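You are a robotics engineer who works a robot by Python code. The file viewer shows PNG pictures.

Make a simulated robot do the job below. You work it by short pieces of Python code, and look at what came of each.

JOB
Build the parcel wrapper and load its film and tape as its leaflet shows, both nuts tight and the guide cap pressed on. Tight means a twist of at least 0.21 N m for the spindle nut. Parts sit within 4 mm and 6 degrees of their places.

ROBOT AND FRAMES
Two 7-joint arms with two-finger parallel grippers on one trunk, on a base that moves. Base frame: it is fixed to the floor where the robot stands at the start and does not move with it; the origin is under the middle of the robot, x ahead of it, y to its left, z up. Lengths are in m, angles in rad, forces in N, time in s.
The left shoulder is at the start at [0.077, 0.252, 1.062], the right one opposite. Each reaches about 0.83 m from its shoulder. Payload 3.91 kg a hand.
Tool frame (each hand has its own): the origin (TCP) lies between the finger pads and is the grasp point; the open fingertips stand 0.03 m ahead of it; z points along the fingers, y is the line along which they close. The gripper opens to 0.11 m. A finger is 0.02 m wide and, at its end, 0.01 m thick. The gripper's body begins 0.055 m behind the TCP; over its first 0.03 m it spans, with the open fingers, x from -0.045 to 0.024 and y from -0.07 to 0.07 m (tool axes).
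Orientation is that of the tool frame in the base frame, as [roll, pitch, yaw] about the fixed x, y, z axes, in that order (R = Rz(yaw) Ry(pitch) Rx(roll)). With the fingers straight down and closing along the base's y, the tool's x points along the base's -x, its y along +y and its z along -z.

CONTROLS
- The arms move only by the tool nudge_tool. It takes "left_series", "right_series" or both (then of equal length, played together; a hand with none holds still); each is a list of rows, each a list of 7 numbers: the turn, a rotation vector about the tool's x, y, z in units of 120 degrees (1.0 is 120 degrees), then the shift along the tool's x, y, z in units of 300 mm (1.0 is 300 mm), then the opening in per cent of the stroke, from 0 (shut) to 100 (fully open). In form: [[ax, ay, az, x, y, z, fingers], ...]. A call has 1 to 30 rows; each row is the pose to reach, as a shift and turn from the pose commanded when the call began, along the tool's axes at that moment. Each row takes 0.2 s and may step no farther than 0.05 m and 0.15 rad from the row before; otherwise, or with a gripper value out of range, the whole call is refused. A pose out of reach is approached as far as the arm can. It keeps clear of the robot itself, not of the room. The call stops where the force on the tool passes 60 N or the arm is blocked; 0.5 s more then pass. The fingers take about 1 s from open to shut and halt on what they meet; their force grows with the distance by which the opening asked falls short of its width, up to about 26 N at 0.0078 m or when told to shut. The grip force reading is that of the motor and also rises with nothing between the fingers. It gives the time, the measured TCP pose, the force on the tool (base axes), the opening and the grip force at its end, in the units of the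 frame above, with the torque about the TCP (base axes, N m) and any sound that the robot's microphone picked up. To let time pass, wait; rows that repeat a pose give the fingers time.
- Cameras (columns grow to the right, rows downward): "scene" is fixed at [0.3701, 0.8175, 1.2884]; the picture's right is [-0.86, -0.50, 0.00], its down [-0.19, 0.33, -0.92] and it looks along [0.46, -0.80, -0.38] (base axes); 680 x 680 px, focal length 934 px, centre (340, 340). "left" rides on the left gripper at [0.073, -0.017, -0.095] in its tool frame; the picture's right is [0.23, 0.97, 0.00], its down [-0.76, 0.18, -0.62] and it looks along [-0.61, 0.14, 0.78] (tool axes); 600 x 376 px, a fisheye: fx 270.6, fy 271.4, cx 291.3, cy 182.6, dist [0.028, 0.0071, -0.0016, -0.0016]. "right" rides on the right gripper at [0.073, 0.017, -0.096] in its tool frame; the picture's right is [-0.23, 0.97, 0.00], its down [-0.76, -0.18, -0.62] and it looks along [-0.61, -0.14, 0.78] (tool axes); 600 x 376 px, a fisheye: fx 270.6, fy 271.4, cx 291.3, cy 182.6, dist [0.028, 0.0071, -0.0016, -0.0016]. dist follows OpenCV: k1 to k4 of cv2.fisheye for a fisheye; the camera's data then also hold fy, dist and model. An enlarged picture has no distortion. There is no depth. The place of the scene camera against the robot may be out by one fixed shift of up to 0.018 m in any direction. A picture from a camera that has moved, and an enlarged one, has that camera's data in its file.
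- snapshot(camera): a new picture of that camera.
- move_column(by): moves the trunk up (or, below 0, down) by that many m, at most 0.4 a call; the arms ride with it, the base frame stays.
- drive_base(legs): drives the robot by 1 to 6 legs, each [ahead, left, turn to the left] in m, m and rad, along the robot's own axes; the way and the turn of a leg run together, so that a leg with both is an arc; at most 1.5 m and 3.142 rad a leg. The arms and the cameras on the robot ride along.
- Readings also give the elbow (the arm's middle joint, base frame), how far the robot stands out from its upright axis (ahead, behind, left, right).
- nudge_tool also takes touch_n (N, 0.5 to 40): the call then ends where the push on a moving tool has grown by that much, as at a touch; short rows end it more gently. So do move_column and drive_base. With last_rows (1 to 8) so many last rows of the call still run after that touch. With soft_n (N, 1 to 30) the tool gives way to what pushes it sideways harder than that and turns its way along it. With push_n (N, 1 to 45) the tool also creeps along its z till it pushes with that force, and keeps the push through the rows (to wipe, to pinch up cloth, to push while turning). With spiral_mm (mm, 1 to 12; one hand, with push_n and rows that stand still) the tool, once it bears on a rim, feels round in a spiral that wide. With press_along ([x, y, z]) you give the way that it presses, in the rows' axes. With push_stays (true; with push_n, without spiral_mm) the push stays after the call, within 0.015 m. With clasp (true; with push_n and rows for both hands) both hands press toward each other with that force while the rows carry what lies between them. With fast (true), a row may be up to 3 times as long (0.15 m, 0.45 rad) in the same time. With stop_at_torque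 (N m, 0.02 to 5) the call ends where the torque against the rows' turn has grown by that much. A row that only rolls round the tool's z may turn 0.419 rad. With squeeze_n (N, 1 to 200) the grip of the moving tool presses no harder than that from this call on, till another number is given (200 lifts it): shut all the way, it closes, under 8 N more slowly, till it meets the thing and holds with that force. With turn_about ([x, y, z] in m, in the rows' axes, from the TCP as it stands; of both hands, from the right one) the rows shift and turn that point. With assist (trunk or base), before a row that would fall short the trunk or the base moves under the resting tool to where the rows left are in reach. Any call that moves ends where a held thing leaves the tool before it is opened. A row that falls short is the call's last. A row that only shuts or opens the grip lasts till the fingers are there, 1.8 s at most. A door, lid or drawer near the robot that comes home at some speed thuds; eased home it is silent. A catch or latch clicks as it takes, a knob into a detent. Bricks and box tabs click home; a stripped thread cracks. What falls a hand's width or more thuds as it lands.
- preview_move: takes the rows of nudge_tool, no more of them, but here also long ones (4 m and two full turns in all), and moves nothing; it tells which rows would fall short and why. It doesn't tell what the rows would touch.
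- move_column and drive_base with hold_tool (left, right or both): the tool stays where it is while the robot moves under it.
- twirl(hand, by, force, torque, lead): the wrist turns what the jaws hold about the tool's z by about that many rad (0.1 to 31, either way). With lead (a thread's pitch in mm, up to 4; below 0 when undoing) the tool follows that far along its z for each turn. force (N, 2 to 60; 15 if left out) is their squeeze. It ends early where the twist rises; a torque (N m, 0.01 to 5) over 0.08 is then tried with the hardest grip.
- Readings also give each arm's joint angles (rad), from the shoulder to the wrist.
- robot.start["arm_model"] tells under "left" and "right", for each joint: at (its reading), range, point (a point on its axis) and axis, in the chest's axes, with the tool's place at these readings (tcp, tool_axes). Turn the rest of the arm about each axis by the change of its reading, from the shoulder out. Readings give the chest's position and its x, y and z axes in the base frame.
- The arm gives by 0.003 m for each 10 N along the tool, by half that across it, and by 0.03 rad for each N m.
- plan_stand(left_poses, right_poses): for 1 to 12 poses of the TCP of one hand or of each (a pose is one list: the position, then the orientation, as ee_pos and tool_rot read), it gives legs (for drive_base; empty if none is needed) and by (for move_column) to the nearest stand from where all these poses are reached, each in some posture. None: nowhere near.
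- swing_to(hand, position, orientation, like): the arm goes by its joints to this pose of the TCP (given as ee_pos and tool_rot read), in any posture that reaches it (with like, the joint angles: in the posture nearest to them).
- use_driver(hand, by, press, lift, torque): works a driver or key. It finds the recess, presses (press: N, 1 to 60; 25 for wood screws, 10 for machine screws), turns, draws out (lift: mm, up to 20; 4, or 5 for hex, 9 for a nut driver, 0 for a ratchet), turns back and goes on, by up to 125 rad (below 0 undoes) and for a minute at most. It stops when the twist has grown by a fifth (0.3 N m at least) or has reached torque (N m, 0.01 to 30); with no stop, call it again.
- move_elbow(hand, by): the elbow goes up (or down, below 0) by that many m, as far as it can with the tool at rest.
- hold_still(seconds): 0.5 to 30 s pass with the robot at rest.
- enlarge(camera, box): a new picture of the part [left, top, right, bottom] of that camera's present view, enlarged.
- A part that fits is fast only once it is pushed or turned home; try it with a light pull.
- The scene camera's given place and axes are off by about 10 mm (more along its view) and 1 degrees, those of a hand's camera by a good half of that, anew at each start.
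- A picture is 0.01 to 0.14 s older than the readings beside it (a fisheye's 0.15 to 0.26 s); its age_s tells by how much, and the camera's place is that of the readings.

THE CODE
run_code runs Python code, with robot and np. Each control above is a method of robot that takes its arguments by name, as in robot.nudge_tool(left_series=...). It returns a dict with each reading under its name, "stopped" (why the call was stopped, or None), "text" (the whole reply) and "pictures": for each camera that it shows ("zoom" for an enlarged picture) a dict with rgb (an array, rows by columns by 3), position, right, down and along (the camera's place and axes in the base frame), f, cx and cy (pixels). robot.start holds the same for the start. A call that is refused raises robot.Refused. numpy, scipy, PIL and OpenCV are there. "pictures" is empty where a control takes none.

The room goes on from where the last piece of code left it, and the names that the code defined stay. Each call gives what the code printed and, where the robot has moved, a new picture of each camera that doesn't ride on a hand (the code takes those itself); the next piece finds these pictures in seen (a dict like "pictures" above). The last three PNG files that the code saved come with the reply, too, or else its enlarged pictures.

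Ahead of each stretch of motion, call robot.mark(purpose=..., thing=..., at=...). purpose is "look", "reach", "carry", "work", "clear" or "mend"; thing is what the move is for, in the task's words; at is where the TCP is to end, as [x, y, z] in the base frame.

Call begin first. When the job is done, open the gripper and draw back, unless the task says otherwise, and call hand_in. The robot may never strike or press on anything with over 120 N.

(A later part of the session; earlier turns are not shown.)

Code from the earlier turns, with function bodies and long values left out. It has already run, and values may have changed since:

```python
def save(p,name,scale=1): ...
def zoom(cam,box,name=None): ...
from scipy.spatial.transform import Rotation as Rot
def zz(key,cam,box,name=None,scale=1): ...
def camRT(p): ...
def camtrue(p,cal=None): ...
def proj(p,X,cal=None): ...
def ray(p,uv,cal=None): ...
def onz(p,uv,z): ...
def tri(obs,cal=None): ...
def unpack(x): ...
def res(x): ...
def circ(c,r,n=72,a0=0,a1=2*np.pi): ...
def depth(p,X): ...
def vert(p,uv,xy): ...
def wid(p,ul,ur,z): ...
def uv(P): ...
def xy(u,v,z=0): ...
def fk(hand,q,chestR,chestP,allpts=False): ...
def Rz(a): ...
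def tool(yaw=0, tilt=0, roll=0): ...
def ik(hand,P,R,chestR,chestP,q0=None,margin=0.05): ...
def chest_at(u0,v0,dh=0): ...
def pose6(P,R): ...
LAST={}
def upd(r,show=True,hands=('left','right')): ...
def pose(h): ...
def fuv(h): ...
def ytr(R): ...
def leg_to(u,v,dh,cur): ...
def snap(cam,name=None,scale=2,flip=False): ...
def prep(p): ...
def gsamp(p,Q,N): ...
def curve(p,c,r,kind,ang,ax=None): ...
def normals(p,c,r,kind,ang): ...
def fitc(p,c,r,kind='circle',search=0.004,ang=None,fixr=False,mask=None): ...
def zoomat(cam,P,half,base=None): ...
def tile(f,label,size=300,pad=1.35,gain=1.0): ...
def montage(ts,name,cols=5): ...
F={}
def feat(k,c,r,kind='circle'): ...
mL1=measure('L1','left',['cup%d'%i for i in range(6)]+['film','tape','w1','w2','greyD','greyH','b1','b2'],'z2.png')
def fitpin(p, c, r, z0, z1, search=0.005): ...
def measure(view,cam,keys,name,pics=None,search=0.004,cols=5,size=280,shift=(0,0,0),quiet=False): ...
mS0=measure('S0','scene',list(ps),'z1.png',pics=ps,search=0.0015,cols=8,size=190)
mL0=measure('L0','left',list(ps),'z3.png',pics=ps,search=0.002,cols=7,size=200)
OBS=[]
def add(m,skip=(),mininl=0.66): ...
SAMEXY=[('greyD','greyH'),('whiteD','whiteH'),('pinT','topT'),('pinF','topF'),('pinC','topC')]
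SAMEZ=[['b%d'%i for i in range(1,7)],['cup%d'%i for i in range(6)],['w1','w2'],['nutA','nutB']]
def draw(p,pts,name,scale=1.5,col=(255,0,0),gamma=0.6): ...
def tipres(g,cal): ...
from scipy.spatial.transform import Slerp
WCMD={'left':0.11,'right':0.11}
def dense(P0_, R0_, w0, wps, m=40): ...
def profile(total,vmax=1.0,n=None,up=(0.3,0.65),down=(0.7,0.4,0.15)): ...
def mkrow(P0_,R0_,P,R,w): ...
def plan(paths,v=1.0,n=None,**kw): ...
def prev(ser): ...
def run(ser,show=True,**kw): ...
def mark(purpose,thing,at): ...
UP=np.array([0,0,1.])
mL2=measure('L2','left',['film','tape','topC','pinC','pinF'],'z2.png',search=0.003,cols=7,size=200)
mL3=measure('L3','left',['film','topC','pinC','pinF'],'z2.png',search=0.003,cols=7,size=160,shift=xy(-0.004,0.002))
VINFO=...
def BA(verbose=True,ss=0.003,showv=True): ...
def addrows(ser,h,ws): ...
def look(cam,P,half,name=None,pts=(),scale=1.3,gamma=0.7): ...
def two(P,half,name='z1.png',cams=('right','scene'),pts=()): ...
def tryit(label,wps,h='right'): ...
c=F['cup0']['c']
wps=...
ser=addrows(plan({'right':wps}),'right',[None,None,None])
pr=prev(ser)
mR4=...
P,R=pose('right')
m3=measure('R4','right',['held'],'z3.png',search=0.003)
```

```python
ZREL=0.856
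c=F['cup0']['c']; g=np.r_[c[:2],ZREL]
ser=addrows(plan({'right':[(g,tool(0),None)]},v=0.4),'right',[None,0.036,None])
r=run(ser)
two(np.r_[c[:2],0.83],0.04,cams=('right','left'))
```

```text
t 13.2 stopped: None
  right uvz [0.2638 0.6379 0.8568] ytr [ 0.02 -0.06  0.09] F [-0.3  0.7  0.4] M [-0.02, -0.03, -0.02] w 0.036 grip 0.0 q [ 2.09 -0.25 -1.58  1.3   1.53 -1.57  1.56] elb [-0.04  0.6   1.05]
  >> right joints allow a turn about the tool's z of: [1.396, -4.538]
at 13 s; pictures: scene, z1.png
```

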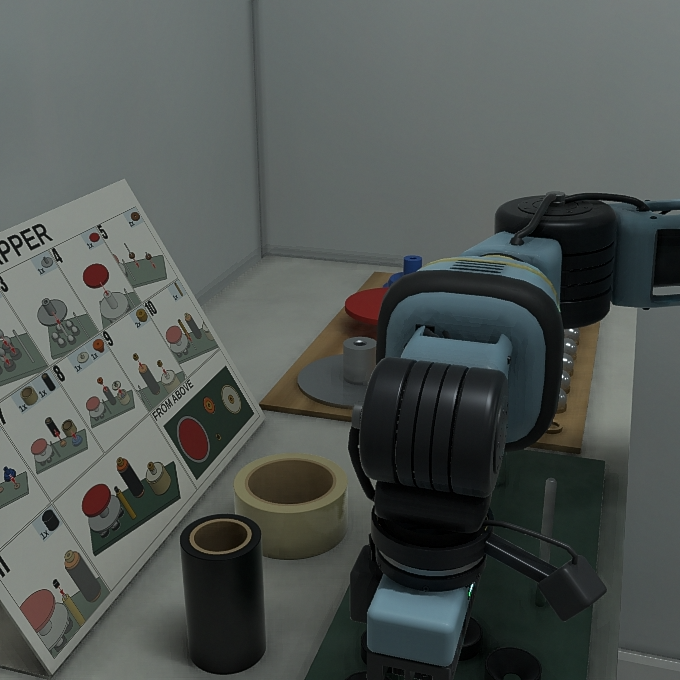

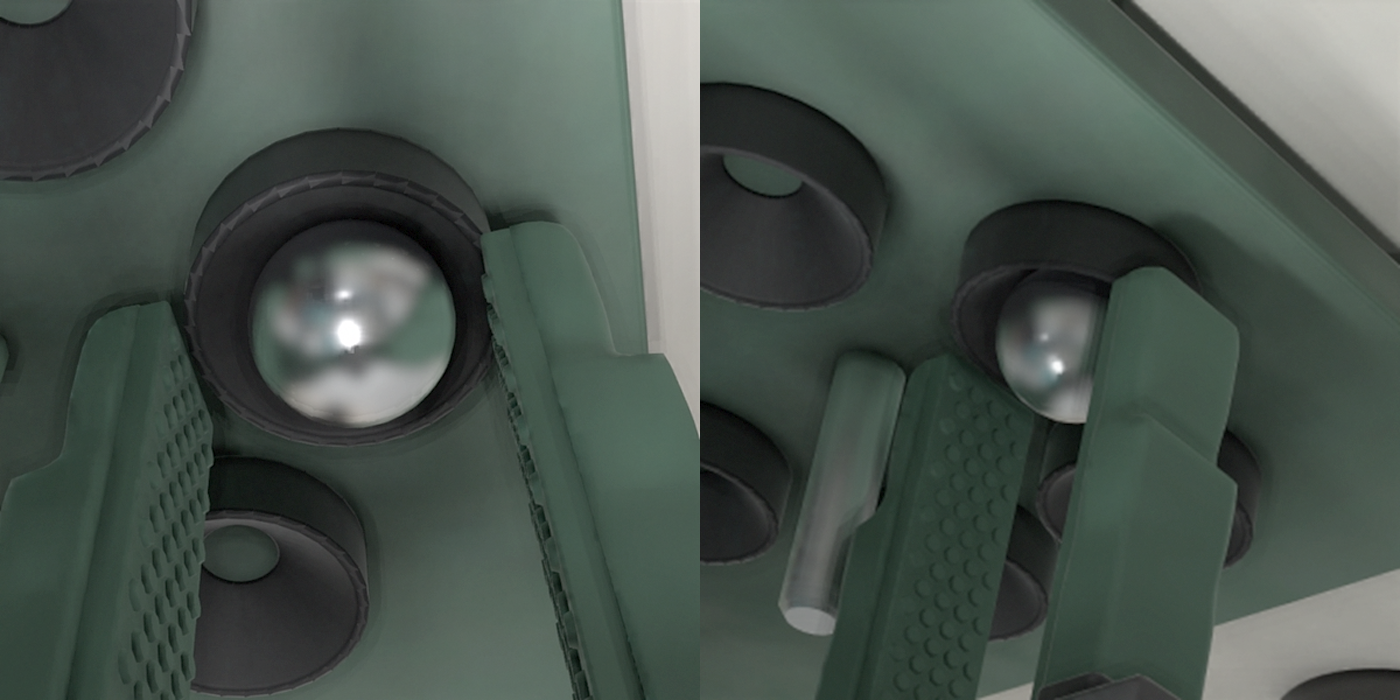

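```python
def go(wps,h='right',after=(),v=1.0,show=True,check=True,**kw):
    ser=addrows(plan({h:wps},v=v),h,list(after))
    if check:
        r=robot.preview_move(**ser)
        if 'every row is in reach' not in r['text']: raise RuntimeError(r['text'])
    return run(ser,show,**kw)
def ballpick(i):
    P,R=pose('right'); b=F['b%d'%i]['c']; g=b+UP*0.0255
    mark('reach','steel ball %d'%i,g)
    w=[(np.r_[P[:2],0.93],None,None,0.04),(xy(0.14,0.63,0.99),None,None,0.05)] if uv(P)[0]>0.225 else [(np.r_[P[:2],0.99],None,None,0.07)]
    w+=[(xy(-0.10,0.615,0.99),None,0.038,0.08),(np.r_[b[:2],0.93],None,0.038,0.05),(g,tool(0),0.038)]
    r=go(w,after=[None,0.020])
    assert r['stopped'] is None and 0.022<LAST['right_width']<0.0255, 'grip'
def ballplace(i,j):
    P,R=pose('right'); c=F['cup%d'%j]['c']; g=np.r_[c[:2],ZREL]
    mark('carry','steel ball %d'%i,g)
    w=[(np.r_[P[:2],0.93],None,None,0.05),(xy(-0.10,0.615,0.99),None,None,0.08)]
    w+=[(xy(0.14,0.63,0.99),None,None,0.05),(np.r_[c[:2],0.93],None,None,0.04)] if uv(c)[0]>0.225 else [(np.r_[c[:2],0.99],None,None,0.07)]
    w+=[(g,tool(0),None)]
    r=go(w,after=[None,None])
    P,R=pose('right'); e=P-g
    assert r['stopped'] is None and LAST['right_width']>0.022 and np.abs(e).max()<0.004,'place'
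    r=run({'right_series':[[0,0,0,0,0,0,0.036/0.0011]]},show=False)
ballpick(2); ballplace(2,1)
two(np.r_[F['topC']['c'][:2],0.83],0.085,cams=('right','left'))
```

```text
t 17.9 stopped: None
  right uvz [-0.2609  0.6045  0.8433] ytr [ 0.13 -0.06 -0.09] F [ 0.8 -0.6  0. ] M [0.02, -0.02, 0.01] w 0.0237 grip 13.2 q [ 2.01  1.38 -1.53  2.24  1.51 -1.52  0.86] elb [-0.47  0.38  1.05]
  >> right joints allow a turn about the tool's z of: [2.094, -3.84]
t 21.8 stopped: None
  right uvz [0.2369 0.6845 0.8559] ytr [ 0.02  0.06 -0.03] F [-0.   1.   2.4] M [0.01, -0.04, -0.01] w 0.0237 grip 12.9 q [ 2.14 -0.18 -1.63  1.24  1.6  -1.51  1.42] elb [-0.06  0.61  1.06]
  >> right joints allow a turn about the tool's z of: [1.571, -4.363]
at 22 s; pictures: scene, z1.png
```

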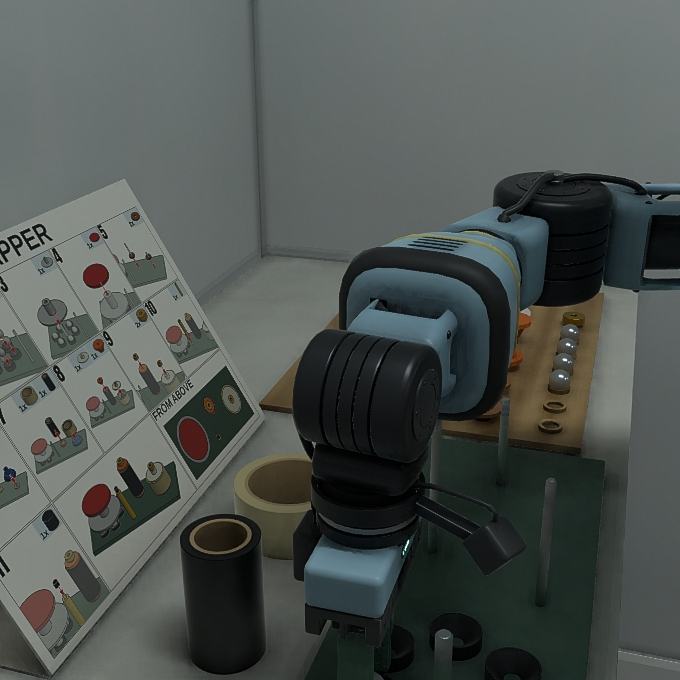

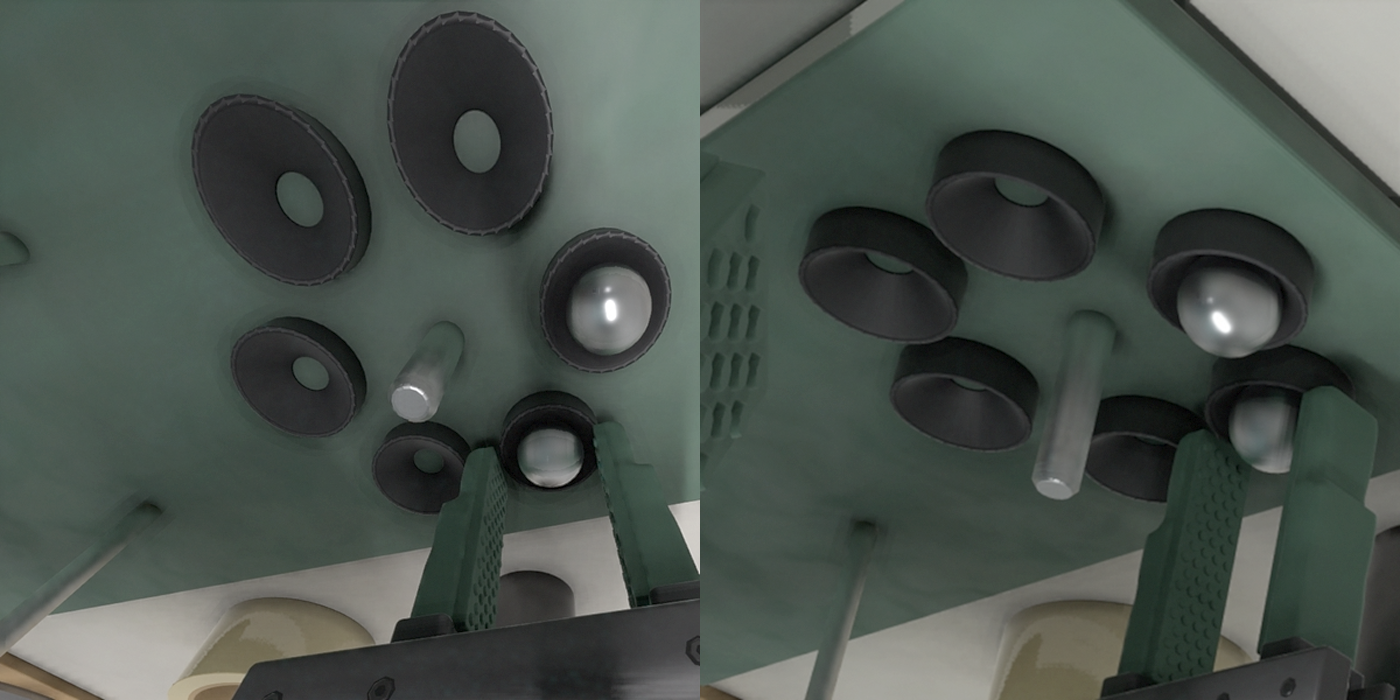

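```python
ZREL=0.857
ballpick(3); ballplace(3,2)
mR5=measure('R5','right',['cup3','cup4','cup5','pinC','topC','pinF','pinG','pinT'],'z2.png',search=0.002,cols=8,size=190)
ballpick(4); ballplace(4,5)
two(np.r_[F['topC']['c'][:2],0.83],0.085,cams=('right','left'))
```

```text
t 27.0 stopped: None
  right uvz [-0.3123  0.5991  0.8456] ytr [ 0.08 -0.17  0.21] F [ 2.6 -0.7  1.2] M [0.07, 0.05, 0.0] w 0.0239 grip 12.6 q [ 1.99  1.5  -1.49  2.18  1.52 -1.52  0.69] elb [-0.48  0.34  1.05]
  >> right joints allow a turn about the tool's z of: [2.269, -3.665]
t 31.1 stopped: None
  right uvz [0.1873 0.6863 0.8564] ytr [ 0.08 -0.11 -0.09] F [0.1 0.5 0.1] M [0.0, 0.03, -0.02] w 0.0239 grip 12.7 q [ 2.12 -0.02 -1.61  1.42  1.56 -1.53  1.45] elb [-0.12  0.62  1.06]
  >> right joints allow a turn about the tool's z of: [1.571, -4.363]
cup3 d(mm) [ 0.6 -1. ] r 5.92 inl 0.89 cov 1.00 ppmm 16.8
pinC d(mm) [ 0.6 -0.3] r 6.11 inl 0.68 cov 1.00 ppmm 8.8
topC d(mm) [ 0.6 -1.5] r 4.25 inl 0.38 cov 1.00 ppmm 26.9
pinF d(mm) [-0.2 -0.5] r 3.99 inl 0.53 cov 1.00 ppmm 2.2
pinG d(mm) [ 0.3 -1. ] r 3.90 inl 0.82 cov 0.63 ppmm 3.6
t 36.8 stopped: None
  right uvz [-0.3645  0.5995  0.8443] ytr [-0.44  0.06 -0.21] F [ 0.8 -0.5  1.4] M [0.05, 0.02, 0.02] w 0.0239 grip 13.4 q [ 1.95  1.58 -1.47  2.08  1.54 -1.49  0.51] elb [-0.49  0.31  1.06]
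  >> right joints allow a turn about the tool's z of: [2.443, -3.491]
t 41.2 stopped: None
  right uvz [0.2383 0.5923 0.857 ] ytr [-0.04  0.4  -0.03] F [ 0.1 -0.7  2.6] M [-0.03, 0.04, -0.02] w 0.0239 grip 12.6 q [ 2.15 -0.16 -1.64  1.57  1.58 -1.5   1.74] elb [-0.07  0.61  1.07]
  >> right joints allow a turn about the tool's z of: [1.222, -4.712]
at 42 s; pictures: scene, z2.png, z1.png
```

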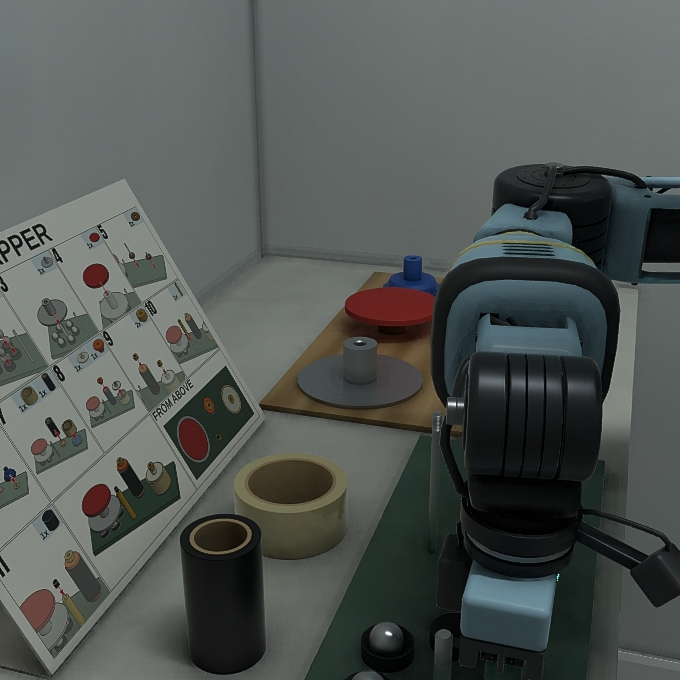

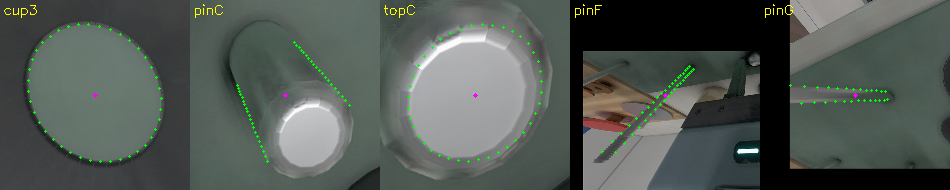

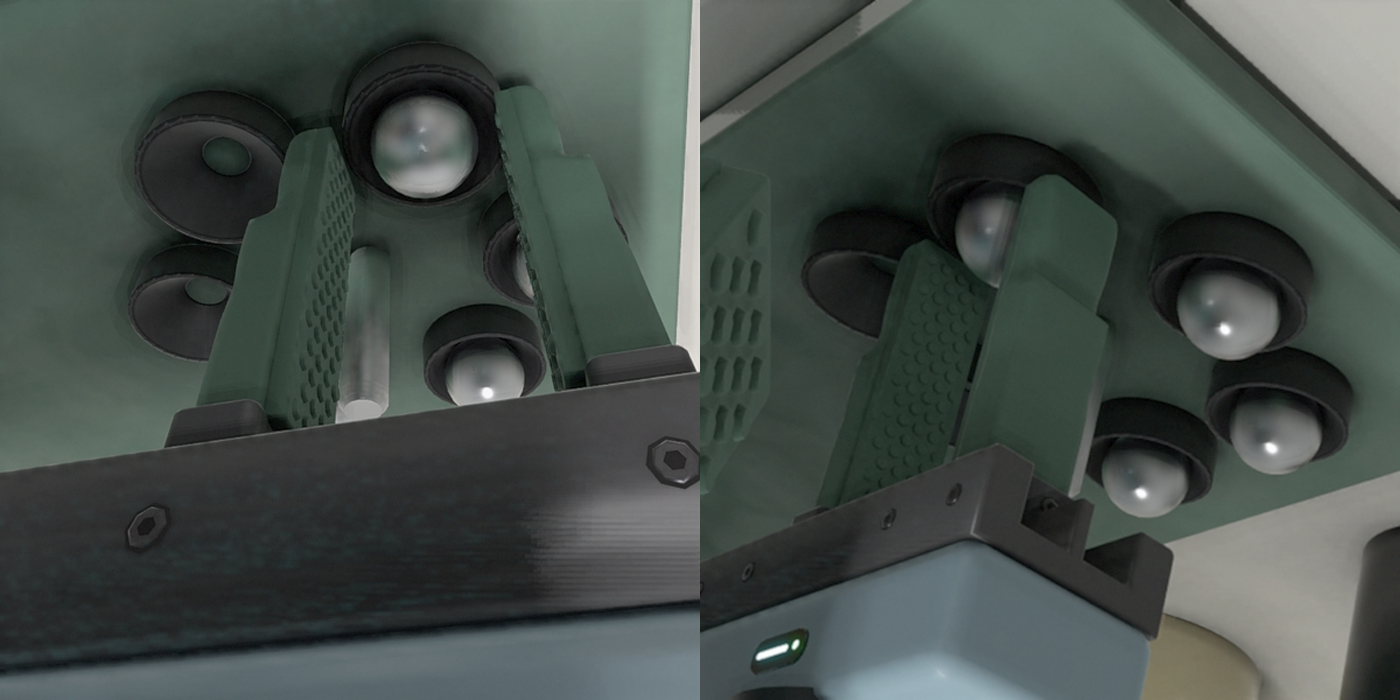

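```python
CMD={'right':(pose('right')[0]-xy(0,-0.0015,0.0004),tool(0)),'left':pose('left')}
def plan(paths,v=1.0,n=None,base='cmd',**kw):
    D={}
    for h,wps in paths.items():
        P,R=CMD[h] if base=='cmd' else pose(h); Pp,RR,W=dense(P,R,WCMD[h],wps)
        c=np.maximum(np.linalg.norm(np.diff(Pp,axis=0),axis=1)/0.048,(RR[:-1].inv()*RR[1:]).magnitude()/0.143); c=np.maximum(c,np.abs(np.diff(W))/0.03)+1e-9
        D[h]=(P,R,Pp,RR,W,np.r_[0,np.cumsum(c)])
    fr=profile(max(d[5][-1] for d in D.values()),v,n,**kw); out={}
    for h,(P,R,Pp,RR,W,S) in D.items():
        s=fr*S[-1]; s[-1]=S[-1]; Rr=Slerp(S,RR)(np.minimum(s,S[-1])).as_matrix()
        out[h+'_series']=[mkrow(P,R,np.array([np.interp(x,S,Pp[:,i]) for i in range(3)]),r,np.interp(x,S,W)) for x,r in zip(s,Rr)]
    return out
def run(ser,show=True,**kw):
    r=robot.nudge_tool(**ser,**kw)
    upd(r,show,[k[:-7] for k in ser])
    for k,s in ser.items():
        h=k[:-7]; WCMD[h]=s[-1][6]*0.0011; P,R=CMD[h]; row=np.array(s[-1])
        CMD[h]=(P+R@row[3:6]*0.3,R@Rot.from_rotvec(row[:3]*np.radians(120)).as_matrix())
        Pm,Rm=pose(h); e=Pm-CMD[h][0]
        if r['stopped'] or any(a in kw for a in('push_n','soft_n','turn_about')) or np.linalg.norm(e)>0.006:
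            if not r['stopped'] and show: print('   cmd reset; was off',(uv(e)*1000).round(1))
            CMD[h]=(Pm,Rm)
        elif show: print('   err mm',(uv(e)*1000).round(1))
    return r
def go(wps,h='right',after=(),v=1.0,show=True,check=True,base='cmd',**kw):
    ser=addrows(plan({h:wps},v=v,base=base),h,list(after))
    if check:
        r=robot.preview_move(**ser)
        if 'every row is in reach' not in r['text']: raise RuntimeError(r['text'])
    return run(ser,show,**kw)
_upd=upd
def upd(r,show=True,hands=('left','right')):
    r2=dict(r); r2['text']='\n'.join(l for l in r['text'].split('\n') if 'joints allow a turn' not in l); _upd(r2,show,hands); return r
ballpick(5); ballplace(5,4)
ballpick(6)
mR6=measure('R6','right',['w2','coneL','coneU','whiteH','whiteD','nutA','nutB','yel'],'z2.png',search=0.002,cols=8,size=190)
ballplace(6,3)
two(np.r_[F['topC']['c'][:2],0.83],0.085,cams=('right','left'))
```

```text
t 47.0 stopped: None
  right uvz [-0.4108  0.6005  0.8453] ytr [ 0.19  0.4  -0.03] F [ 2.5 -1.   0.7] M [0.05, 0.01, -0.03] w 0.0239 grip 13.1 q [ 1.88  1.63 -1.41  1.97  1.55 -1.48  0.34] elb [-0.49  0.3   1.06]
   err mm [ 1.5 -1.5  1. ]
t 51.5 stopped: None
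  right uvz [0.1872 0.5909 0.8565] ytr [0.19 0.4  0.03] F [-0.3 -0.2 -0.7] M [0.02, -0.01, -0.02] w 0.0239 grip 12.7 q [ 2.14 -0.01 -1.63  1.76  1.56 -1.51  1.77] elb [-0.12  0.62  1.06]
   err mm [ 1.2 -1.8 -0.5]
t 57.5 stopped: None
  right uvz [-0.4624  0.6023  0.8452] ytr [0.31 0.11 0.21] F [ 1.  -0.1  0.2] M [0.02, 0.01, 0.01] w 0.0238 grip 12.8 q [ 1.85  1.64 -1.39  1.82  1.56 -1.46  0.18] elb [-0.49  0.29  1.07]
   err mm [-0.   0.7  0.9]
w2 d(mm) [0.5 0.4] r 22.10 inl 0.97 cov 1.00 ppmm 5.7
coneL d(mm) [ 0.2 -0. ] r 12.80 inl 0.29 cov 1.00 ppmm 10.2
coneU d(mm) [0.4 0.1] r 26.41 inl 0.23 cov 1.00 ppmm 8.0
whiteH d(mm) [1.4 1.4] r 13.49 inl 0.25 cov 1.00 ppmm 10.3
whiteD d(mm) [-0.1 -0.3] r 45.03 inl 0.48 cov 1.00 ppmm 4.7
nutA d(mm) [-0.2 -0.2] r 14.64 inl 0.54 cov 1.00 ppmm 13.0
nutB d(mm) [ 3.2 -2.5] r 14.69 inl 0.15 cov 1.00 ppmm 6.6
yel d(mm) [-0.1 -1. ] r 10.95 inl 0.35 cov 1.00 ppmm 7.6
t 62.0 stopped: None
  right uvz [0.1612 0.636  0.8565] ytr [0.31 0.11 0.21] F [ 0.6 -0.6  0.6] M [-0.01, 0.02, 0.01] w 0.0238 grip 12.9 q [ 2.09  0.07 -1.58  1.69  1.53 -1.56  1.62] elb [-0.15  0.62  1.05]
   err mm [ 1.3 -1.8 -0.5]
at 63 s; pictures: scene, z2.png, z1.png
```

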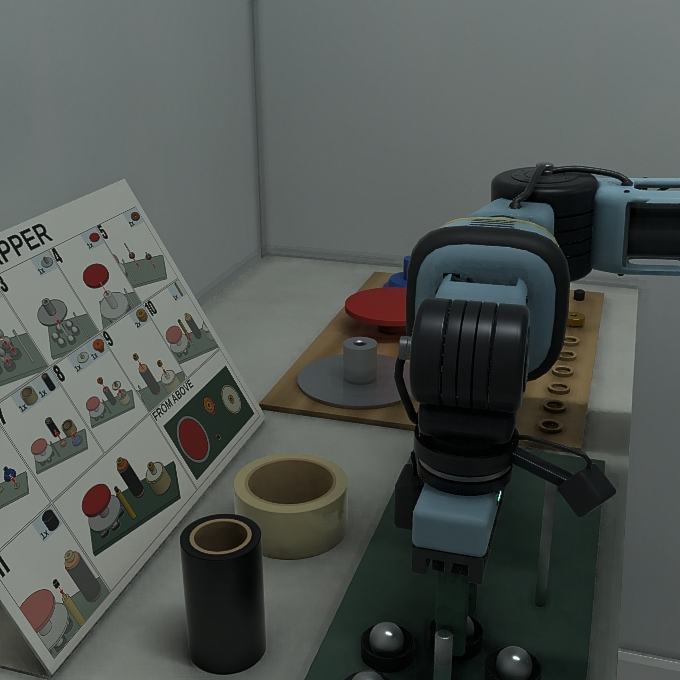

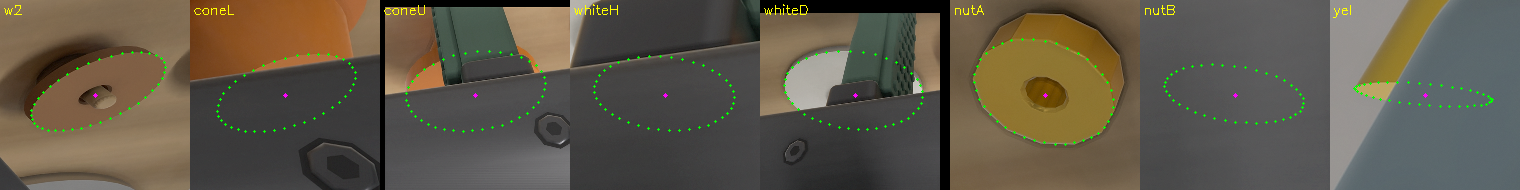

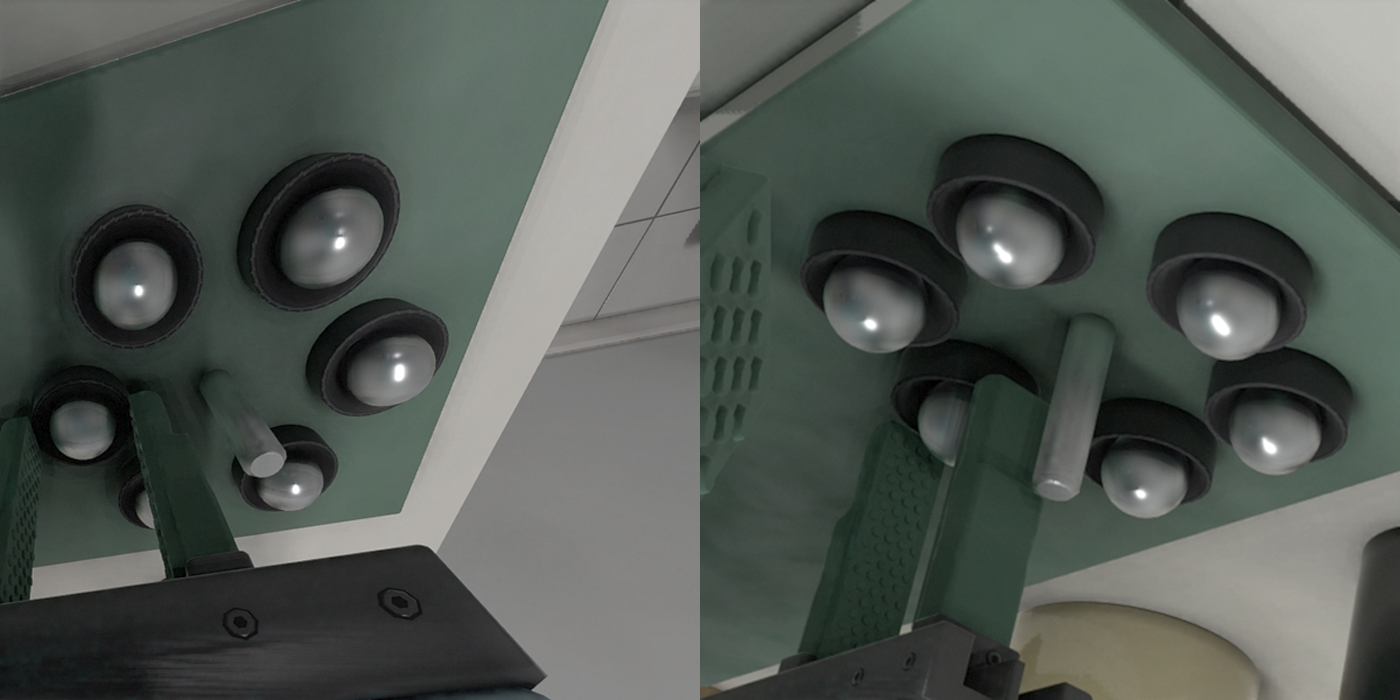

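```python
F['topC']['r']=0.00442
mR7=measure('R7','right',['topC','pinC'],'z2.png',search=0.002,cols=8,size=190)
P,R=pose('right'); c=F['greyH']['c']; print(uv(c))
mark('reach','grey turntable',np.r_[c[:2],0.85])
go([(np.r_[P[:2],0.995],None,None,0.07),(xy(-0.10,0.75,0.995),None,0.058,0.08),(np.r_[c[:2],0.97],None,0.058,0.03),(np.r_[c[:2],0.92],tool(0),0.058)],after=[None,None,None])
R8=snap('right','z1.png')
mR8=measure('R8','right',['greyH','greyD','red','w1','w2','coneL','coneU','whiteH','whiteD','blueH','tape','nutB'],'z3.png',search=0.004,cols=6,size=230)
```

```text
topC d(mm) [ 0.9 -0.1] r 4.46 inl 0.92 cov 1.00 ppmm 19.7
pinC d(mm) [ 0.9 -0.4] r 6.01 inl 0.70 cov 1.00 ppmm 8.8
[-0.2687  0.833   0.8559]
t 66.5 stopped: None
  right uvz [-0.2681  0.8316  0.9226] ytr [0.42 0.06 0.09] F [ 0.4 -0.3 -0.5] M [0.0, -0.04, -0.06] w 0.0576 grip 0.1 q [ 2.18  0.8  -1.51  1.24  1.57 -1.68  0.44] elb [-0.37  0.54  1.08]
   err mm [ 0.6 -1.4  2.6]
greyH d(mm) [ 1.  -0.3] r 20.14 inl 0.93 cov 1.00 ppmm 10.1
greyD d(mm) [ 1.2 -0.3] r 75.46 inl 0.93 cov 1.00 ppmm 2.9
red d(mm) [-4.1  0.3] r 63.99 inl 0.88 cov 1.00 ppmm 2.4
coneU d(mm) [ 0.2 -1. ] r 26.03 inl 0.91 cov 1.00 ppmm 3.4
whiteH d(mm) [ 0.1 -0.6] r 14.00 inl 0.79 cov 1.00 ppmm 2.1
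whiteD d(mm) [ 0.4 -0.5] r 45.08 inl 1.00 cov 1.00 ppmm 1.8
blueH d(mm) [-0.3 -0.2] r 14.00 inl 0.95 cov 1.00 ppmm 4.3
at 67 s; pictures: scene, z2.png, z1.png, z3.png
```

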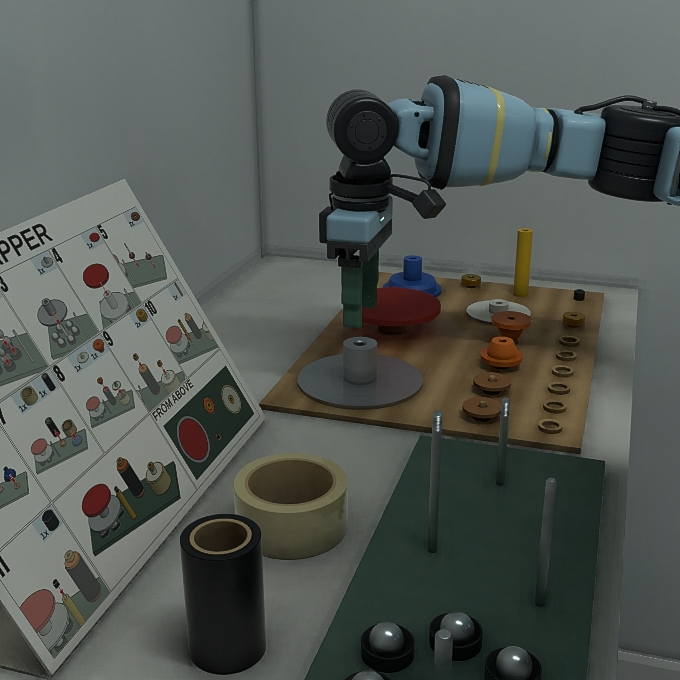

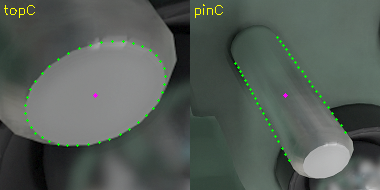

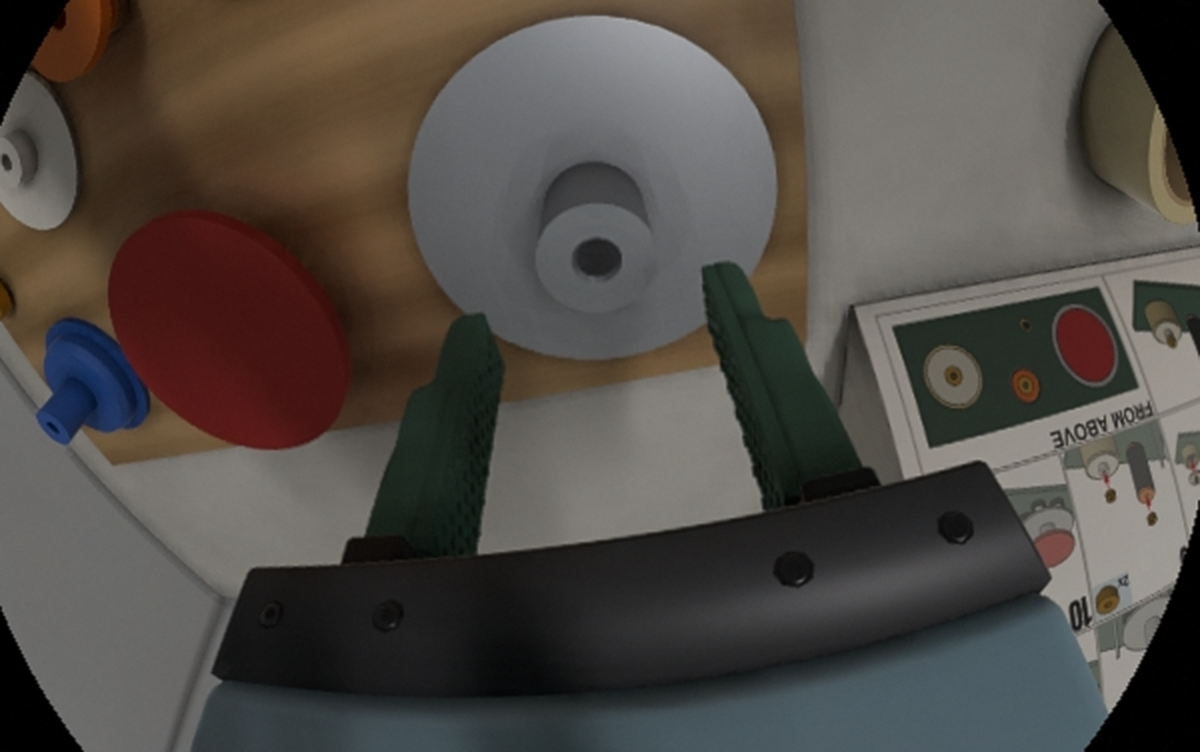

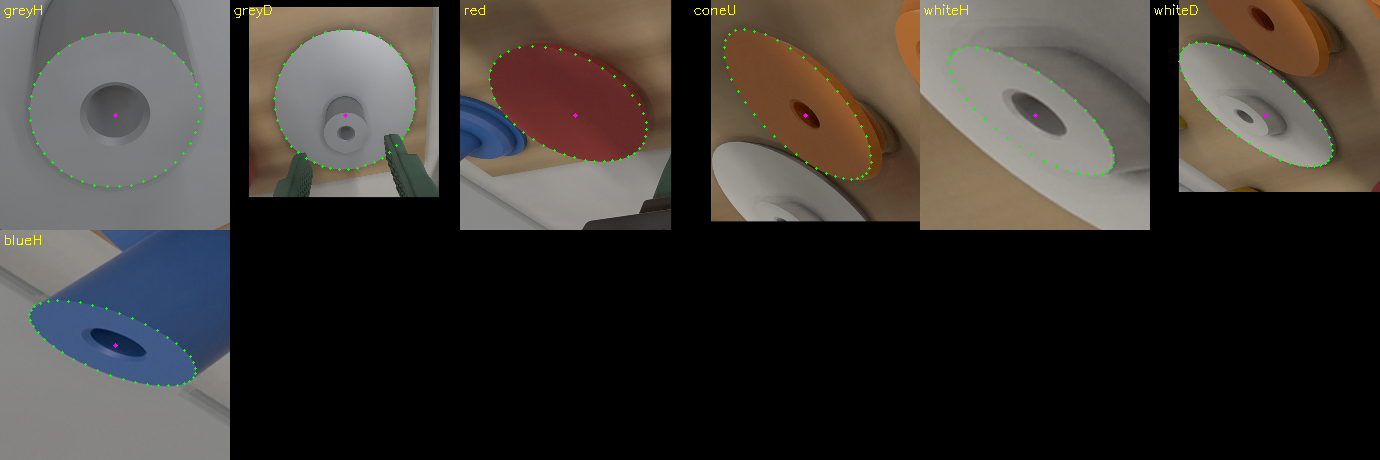

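```python
add(mR5);add(mR6);add(mR7);add(mR8)
VINFO['R8']=(1,0.001,0.0007)
BA(verbose=['greyH','greyD','red','topC','topT','topF','pinG','blueH','pad'],showv=['R3','R4','R5','R6','R7','R8'])
c=mR8['greyH']['c']*0.5+F['greyH']['c']*0.5
g=np.r_[c[:2],0.850]; print(uv(g))
go([(g,tool(0),0.054)],v=0.55,base='meas',after=[None,0.0,None])
two(F['greyH']['c']-UP*0.02,0.05)
```

```text
scene [ -4.5   5.7   7.2 -12.9  -0.2  11.2] +- [0.8 0.9 0.9 0.7 1.  1. ]
left [10.4  1.8 -7.9  0.2 10.  -3.4] +- [1.3 0.8 0.8 0.2 0.5 0.9]
right [ 7.2  3.6  8.  -5.5 -6.5 -0.4] +- [0.9 0.8 0.7 0.2 0.5 0.9]
cost 36.4 rms 0.32 bad []
stand 0 yaw mrad 1.1 shift [-1.7  0.7  0. ]
R3 shift uvz [ 0.3 -0.4 -0.3] rot [ 0.3 -0.   0.5]
R4 shift uvz [0.2 0.2 0.3] rot [-0.   0.  -0.1]
R5 shift uvz [-0.1  0.5  0.4] rot [-0.2 -0.1  0.1]
R6 shift uvz [ 0.  -0.1 -0.1] rot [ 0.1 -0.   0.1]
R7 shift uvz [-0.5  0.  -0.2] rot [-0.  -0.2 -0.1]
R8 shift uvz [-0.6  0.5 -0.7] rot [-0.  -0.2 -0.3]
greyH [-0.2682  0.8329  0.8563] [0.6 0.4 1. ] r 19.99 4
greyD [-0.2682  0.8329  0.8112] [0.6 0.4 1. ] r 74.98 4
red [-0.4434  0.8369  0.8436] [0.7 0.7 1. ] r 64.89 2
topC [0.2123 0.6374 0.8627] [0.5 0.3 0.9] r 4.68 7
topT [-0.0732  0.6377  0.9025] [0.5 0.3 0.9] r 2.89 4
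topF [0.0519 0.6776 0.9447] [0.5 0.3 0.9] r 2.88 2
pinG [0.097  0.5824 0.9244] [ 0.5  0.4 20. ] r 3.88 4
blueH [-0.6037  0.8463  0.8578] [0.7 0.6 1. ] r 13.94 4
pad [0.052  0.0215 0.0298] [0.1 0.3 0.9] r 18.07 1
[-0.268   0.8328  0.85  ]
t 68.2 stopped: stopped in row 7 (right hand): the force on the tool passed its limit at 60 N (the readings are from after the stop); the commanded pose is now the measured one
  right uvz [-0.2687  0.8359  0.8799] ytr [-0.38  0.57  3.01] F [-0.   0.6 -0.7] M [-0.04, 0.01, 0.02] w 0.0549 grip 0.0 q [ 2.12  0.79 -1.53  1.25  1.5  -1.61  0.47] elb [-0.37  0.55  1.06]
  >> stops so far: 1, the hardest at 60 N | stopped in row 7 (right hand): the force on the tool passed its limit at 60 N (the readings are from after the stop); the commanded pose is now the measured one
at 68 s; hardest force stop 60 N; pictures: scene, z1.png
```

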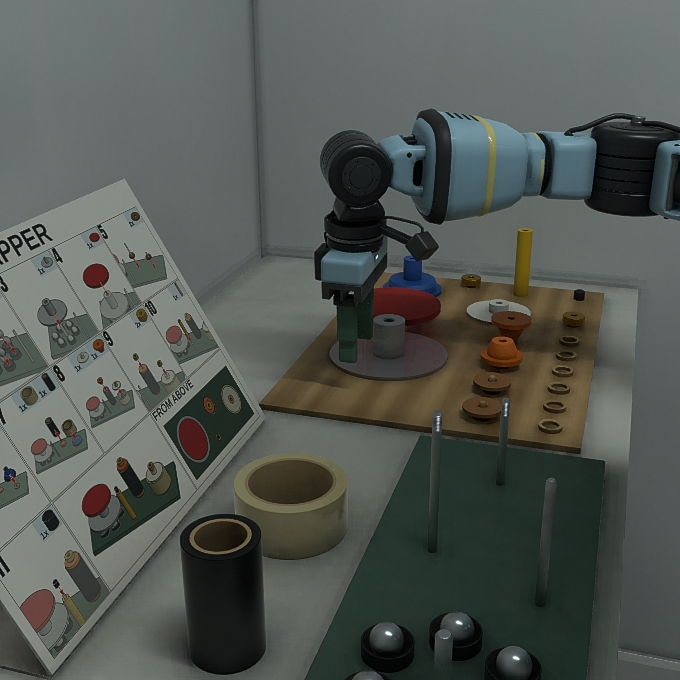

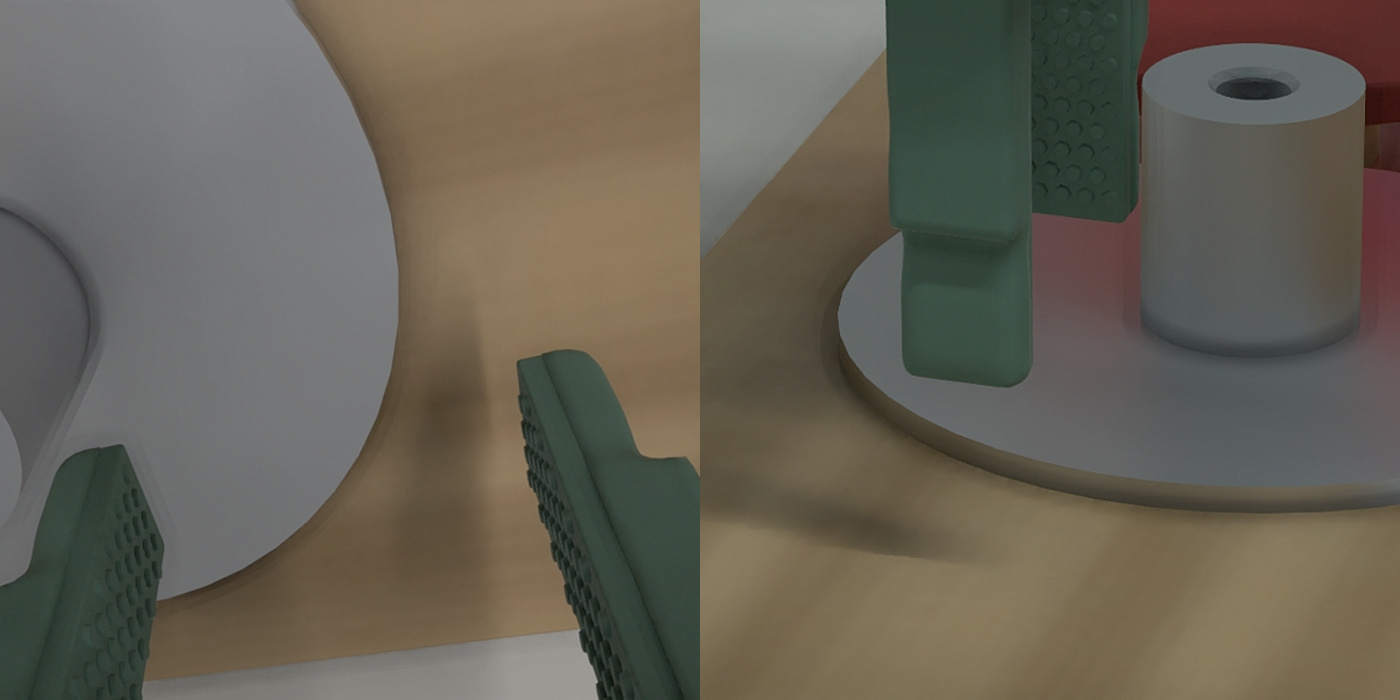

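```python
print({k:v for k,v in LAST.items() if k.startswith(('right','chest','robot','trunk','stops','time'))}); print(list(LAST))
Pq,Rq=xy(-0.2681,0.8316,0.9226),tool(0.42,0.06,0.09)
keep=(CMD['right'],WCMD['right']); CMD['right']=(Pq,Rq); WCMD['right']=0.058
ser=addrows(plan({'right':[(g,tool(0),0.054)]},v=0.55),'right',[None,0.0,None]); CMD['right'],WCMD['right']=keep
print(np.array(ser['right_series']))
R9=snap('right','z1.png'); S9=snap('scene')
p=zz('s9','scene',[300,250,480,400],'z2.png',1.5)
print('hub top',uv(onz(S9,(389,319),0.8563)))
```

```text
{'time_s': 68.2, 'right_ee_pos': [0.8744, -0.0796, 0.8799], 'right_tool_rot': [-3.089, 0.01, -2.928], 'right_ft_force': [0.6, 0.1, -0.7], 'right_moment': [-0.04, 0.01, 0.02], 'right_width': 0.0549, 'right_finger_force': 0.0, 'right_joint angles': [2.124, 0.791, -1.534, 1.253, 1.501, -1.613, 0.469], 'right_elbow': [0.6122, -0.2371, 1.0638], 'trunk travel left (down, up)': [-0.328, 0.187], 'robot x, y, heading': [0.1874, 0.1412, 0.229], 'chest position': [0.2438, 0.1531, 1.0741], 'chest axes': [[0.8248, 0.1889, -0.5329], [-0.2229, 0.9748, 0.0006], [0.5196, 0.1183, 0.8461]], "right joints allow a turn about the tool's z of": [2.443, -3.316], 'right_mean force': [-0.21, -0.26, 0.07], 'stops so far': '1, the hardest at 60 N'}
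['stopped', 'time_s', 'left_ee_pos', 'left_tool_rot', 'left_ft_force', 'left_moment', 'left_width', 'left_finger_force', 'left_joint angles', 'left_elbow', 'right_ee_pos', 'right_tool_rot', 'right_ft_force', 'right_moment', 'right_width', 'right_finger_force', 'right_joint angles', 'right_elbow', 'trunk travel left (down, up)', 'robot x, y, heading', 'stands out', 'chest position', 'chest axes', 'arm_model', "left joints allow a turn about the tool's z of", "right joints allow a turn about the tool's z of", 'left_mean force', 'right_mean force', 'stops so far', 'stopped in row 7 (right hand)']
[[-0.0001  0.      0.0003 -0.0003  0.0001  0.0227 52.3864]
 [-0.0002  0.0001  0.001  -0.0011  0.0002  0.0718 51.6477]
 [-0.0005  0.0003  0.0021 -0.0022  0.0005  0.1475 50.5114]
 [-0.0006  0.0004  0.0029 -0.003   0.0007  0.2004 49.7159]
 [-0.0007  0.0005  0.0033 -0.0035  0.0008  0.2307 49.2614]
 [-0.0007  0.0005  0.0035 -0.0037  0.0008  0.242  49.0909]
 [-0.0007  0.0005  0.0035 -0.0037  0.0008  0.242  49.0909]
 [-0.0007  0.0005  0.0035 -0.0037  0.0008  0.242   0.    ]
 [-0.0007  0.0005  0.0035 -0.0037  0.0008  0.242   0.    ]]
s9 (680, 680, 3) 3529.0 151.1 396.7
hub top [-0.3542  0.8198  0.8563]
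at 68 s; pictures: z1.png, z2.png
```

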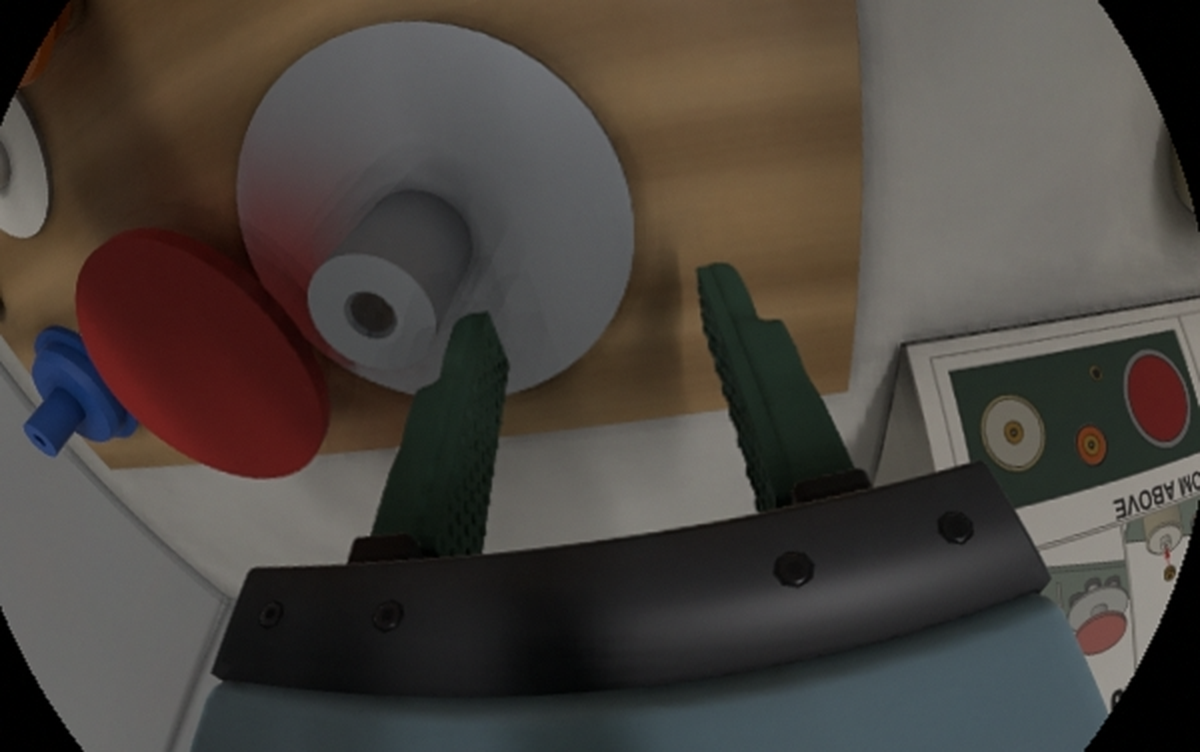

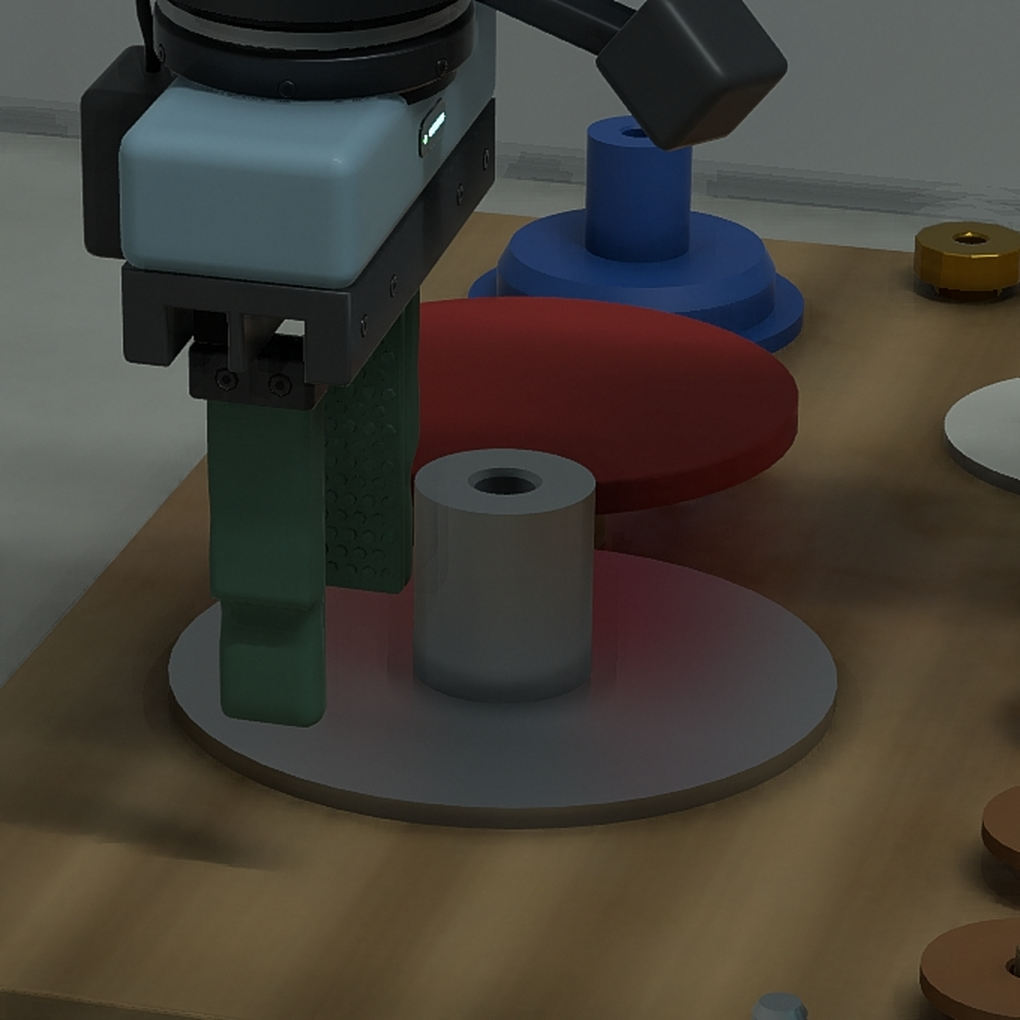

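```python
def retire(*ks):
    # a part has moved: keep its old sightings under another name
    for k in ks:
        n=k+'_%d'%len(F); F[n]=dict(F[k]); F[n]['c']=F[k]['c'].copy()
        for o in OBS:
            if o['k']==k: o['k']=n
        ren[k]=n
        for g_ in SAMEZ:
            if k in g_: g_[g_.index(k)]=n
    for a,b in list(SAMEXY):
        if a in ks and b in ks: SAMEXY.append((ren[a],ren[b]))
ren={}
retire('greyH','greyD')
c=onz(S9,(389,319),0.8563); F['greyH']['c']=c; F['greyD']['c']=np.r_[c[:2],0.8112]
mS9=measure('S9','scene',['greyH','greyD','red','blueH','w1','w2','coneL','coneU','whiteH','nutB','nutA','yel'],'z1.png',search=0.003,cols=6,size=230)
c=mS9['greyH']['c']; F['greyH']['c']=c; F['greyD']['c']=np.r_[c[:2],0.8112]
mR9=measure('R9','right',['greyH','greyD','red','blueH','whiteD'],'z2.png',search=0.004,cols=6,size=230)
print(uv(mS9['greyH']['c']),uv(mR9['greyH']['c']),uv(mR9['greyD']['c']))
```

```text
greyH d(mm) [ 3.  -0.9] r 20.02 inl 0.97 cov 1.00 ppmm 5.4
greyD d(mm) [ 3.  -0.9] r 74.95 inl 0.82 cov 1.00 ppmm 3.7
red d(mm) [-1.9 -0.8] r 63.23 inl 0.50 cov 1.00 ppmm 4.3
blueH d(mm) [-0.1  0.6] r 13.52 inl 0.67 cov 1.00 ppmm 4.5
w1 d(mm) [-0.1  0. ] r 21.93 inl 0.78 cov 1.00 ppmm 6.2
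w2 d(mm) [-0.1  0.1] r 21.95 inl 0.88 cov 1.00 ppmm 5.8
coneL d(mm) [-0.2  0. ] r 12.99 inl 0.97 cov 1.00 ppmm 5.5
coneU d(mm) [-0.1  0. ] r 25.89 inl 0.95 cov 1.00 ppmm 5.2
whiteH d(mm) [-0.2  0.1] r 14.02 inl 0.88 cov 1.00 ppmm 4.8
nutB d(mm) [-0.1  0.1] r 14.90 inl 0.78 cov 1.00 ppmm 4.4
nutA d(mm) [-0.3 -0.1] r 14.68 inl 0.71 cov 1.00 ppmm 5.0
yel d(mm) [-0.3  0.1] r 10.88 inl 0.98 cov 1.00 ppmm 4.7
greyH d(mm) [ 6.5 -3.3] r 19.44 inl 0.18 cov 1.00 ppmm 8.5
greyD d(mm) [ 5.8 -3.9] r 71.77 inl 0.17 cov 1.00 ppmm 2.3
red d(mm) [ 9.3 -4.8] r 61.53 inl 0.64 cov 1.00 ppmm 2.3
blueH d(mm) [10.6 -3.2] r 13.67 inl 0.07 cov 1.00 ppmm 5.2
[-0.3512  0.8189  0.8563] [-0.3448  0.8155  0.8563] [-0.3454  0.815   0.8112]
at 68 s; pictures: z1.png, z2.png
```

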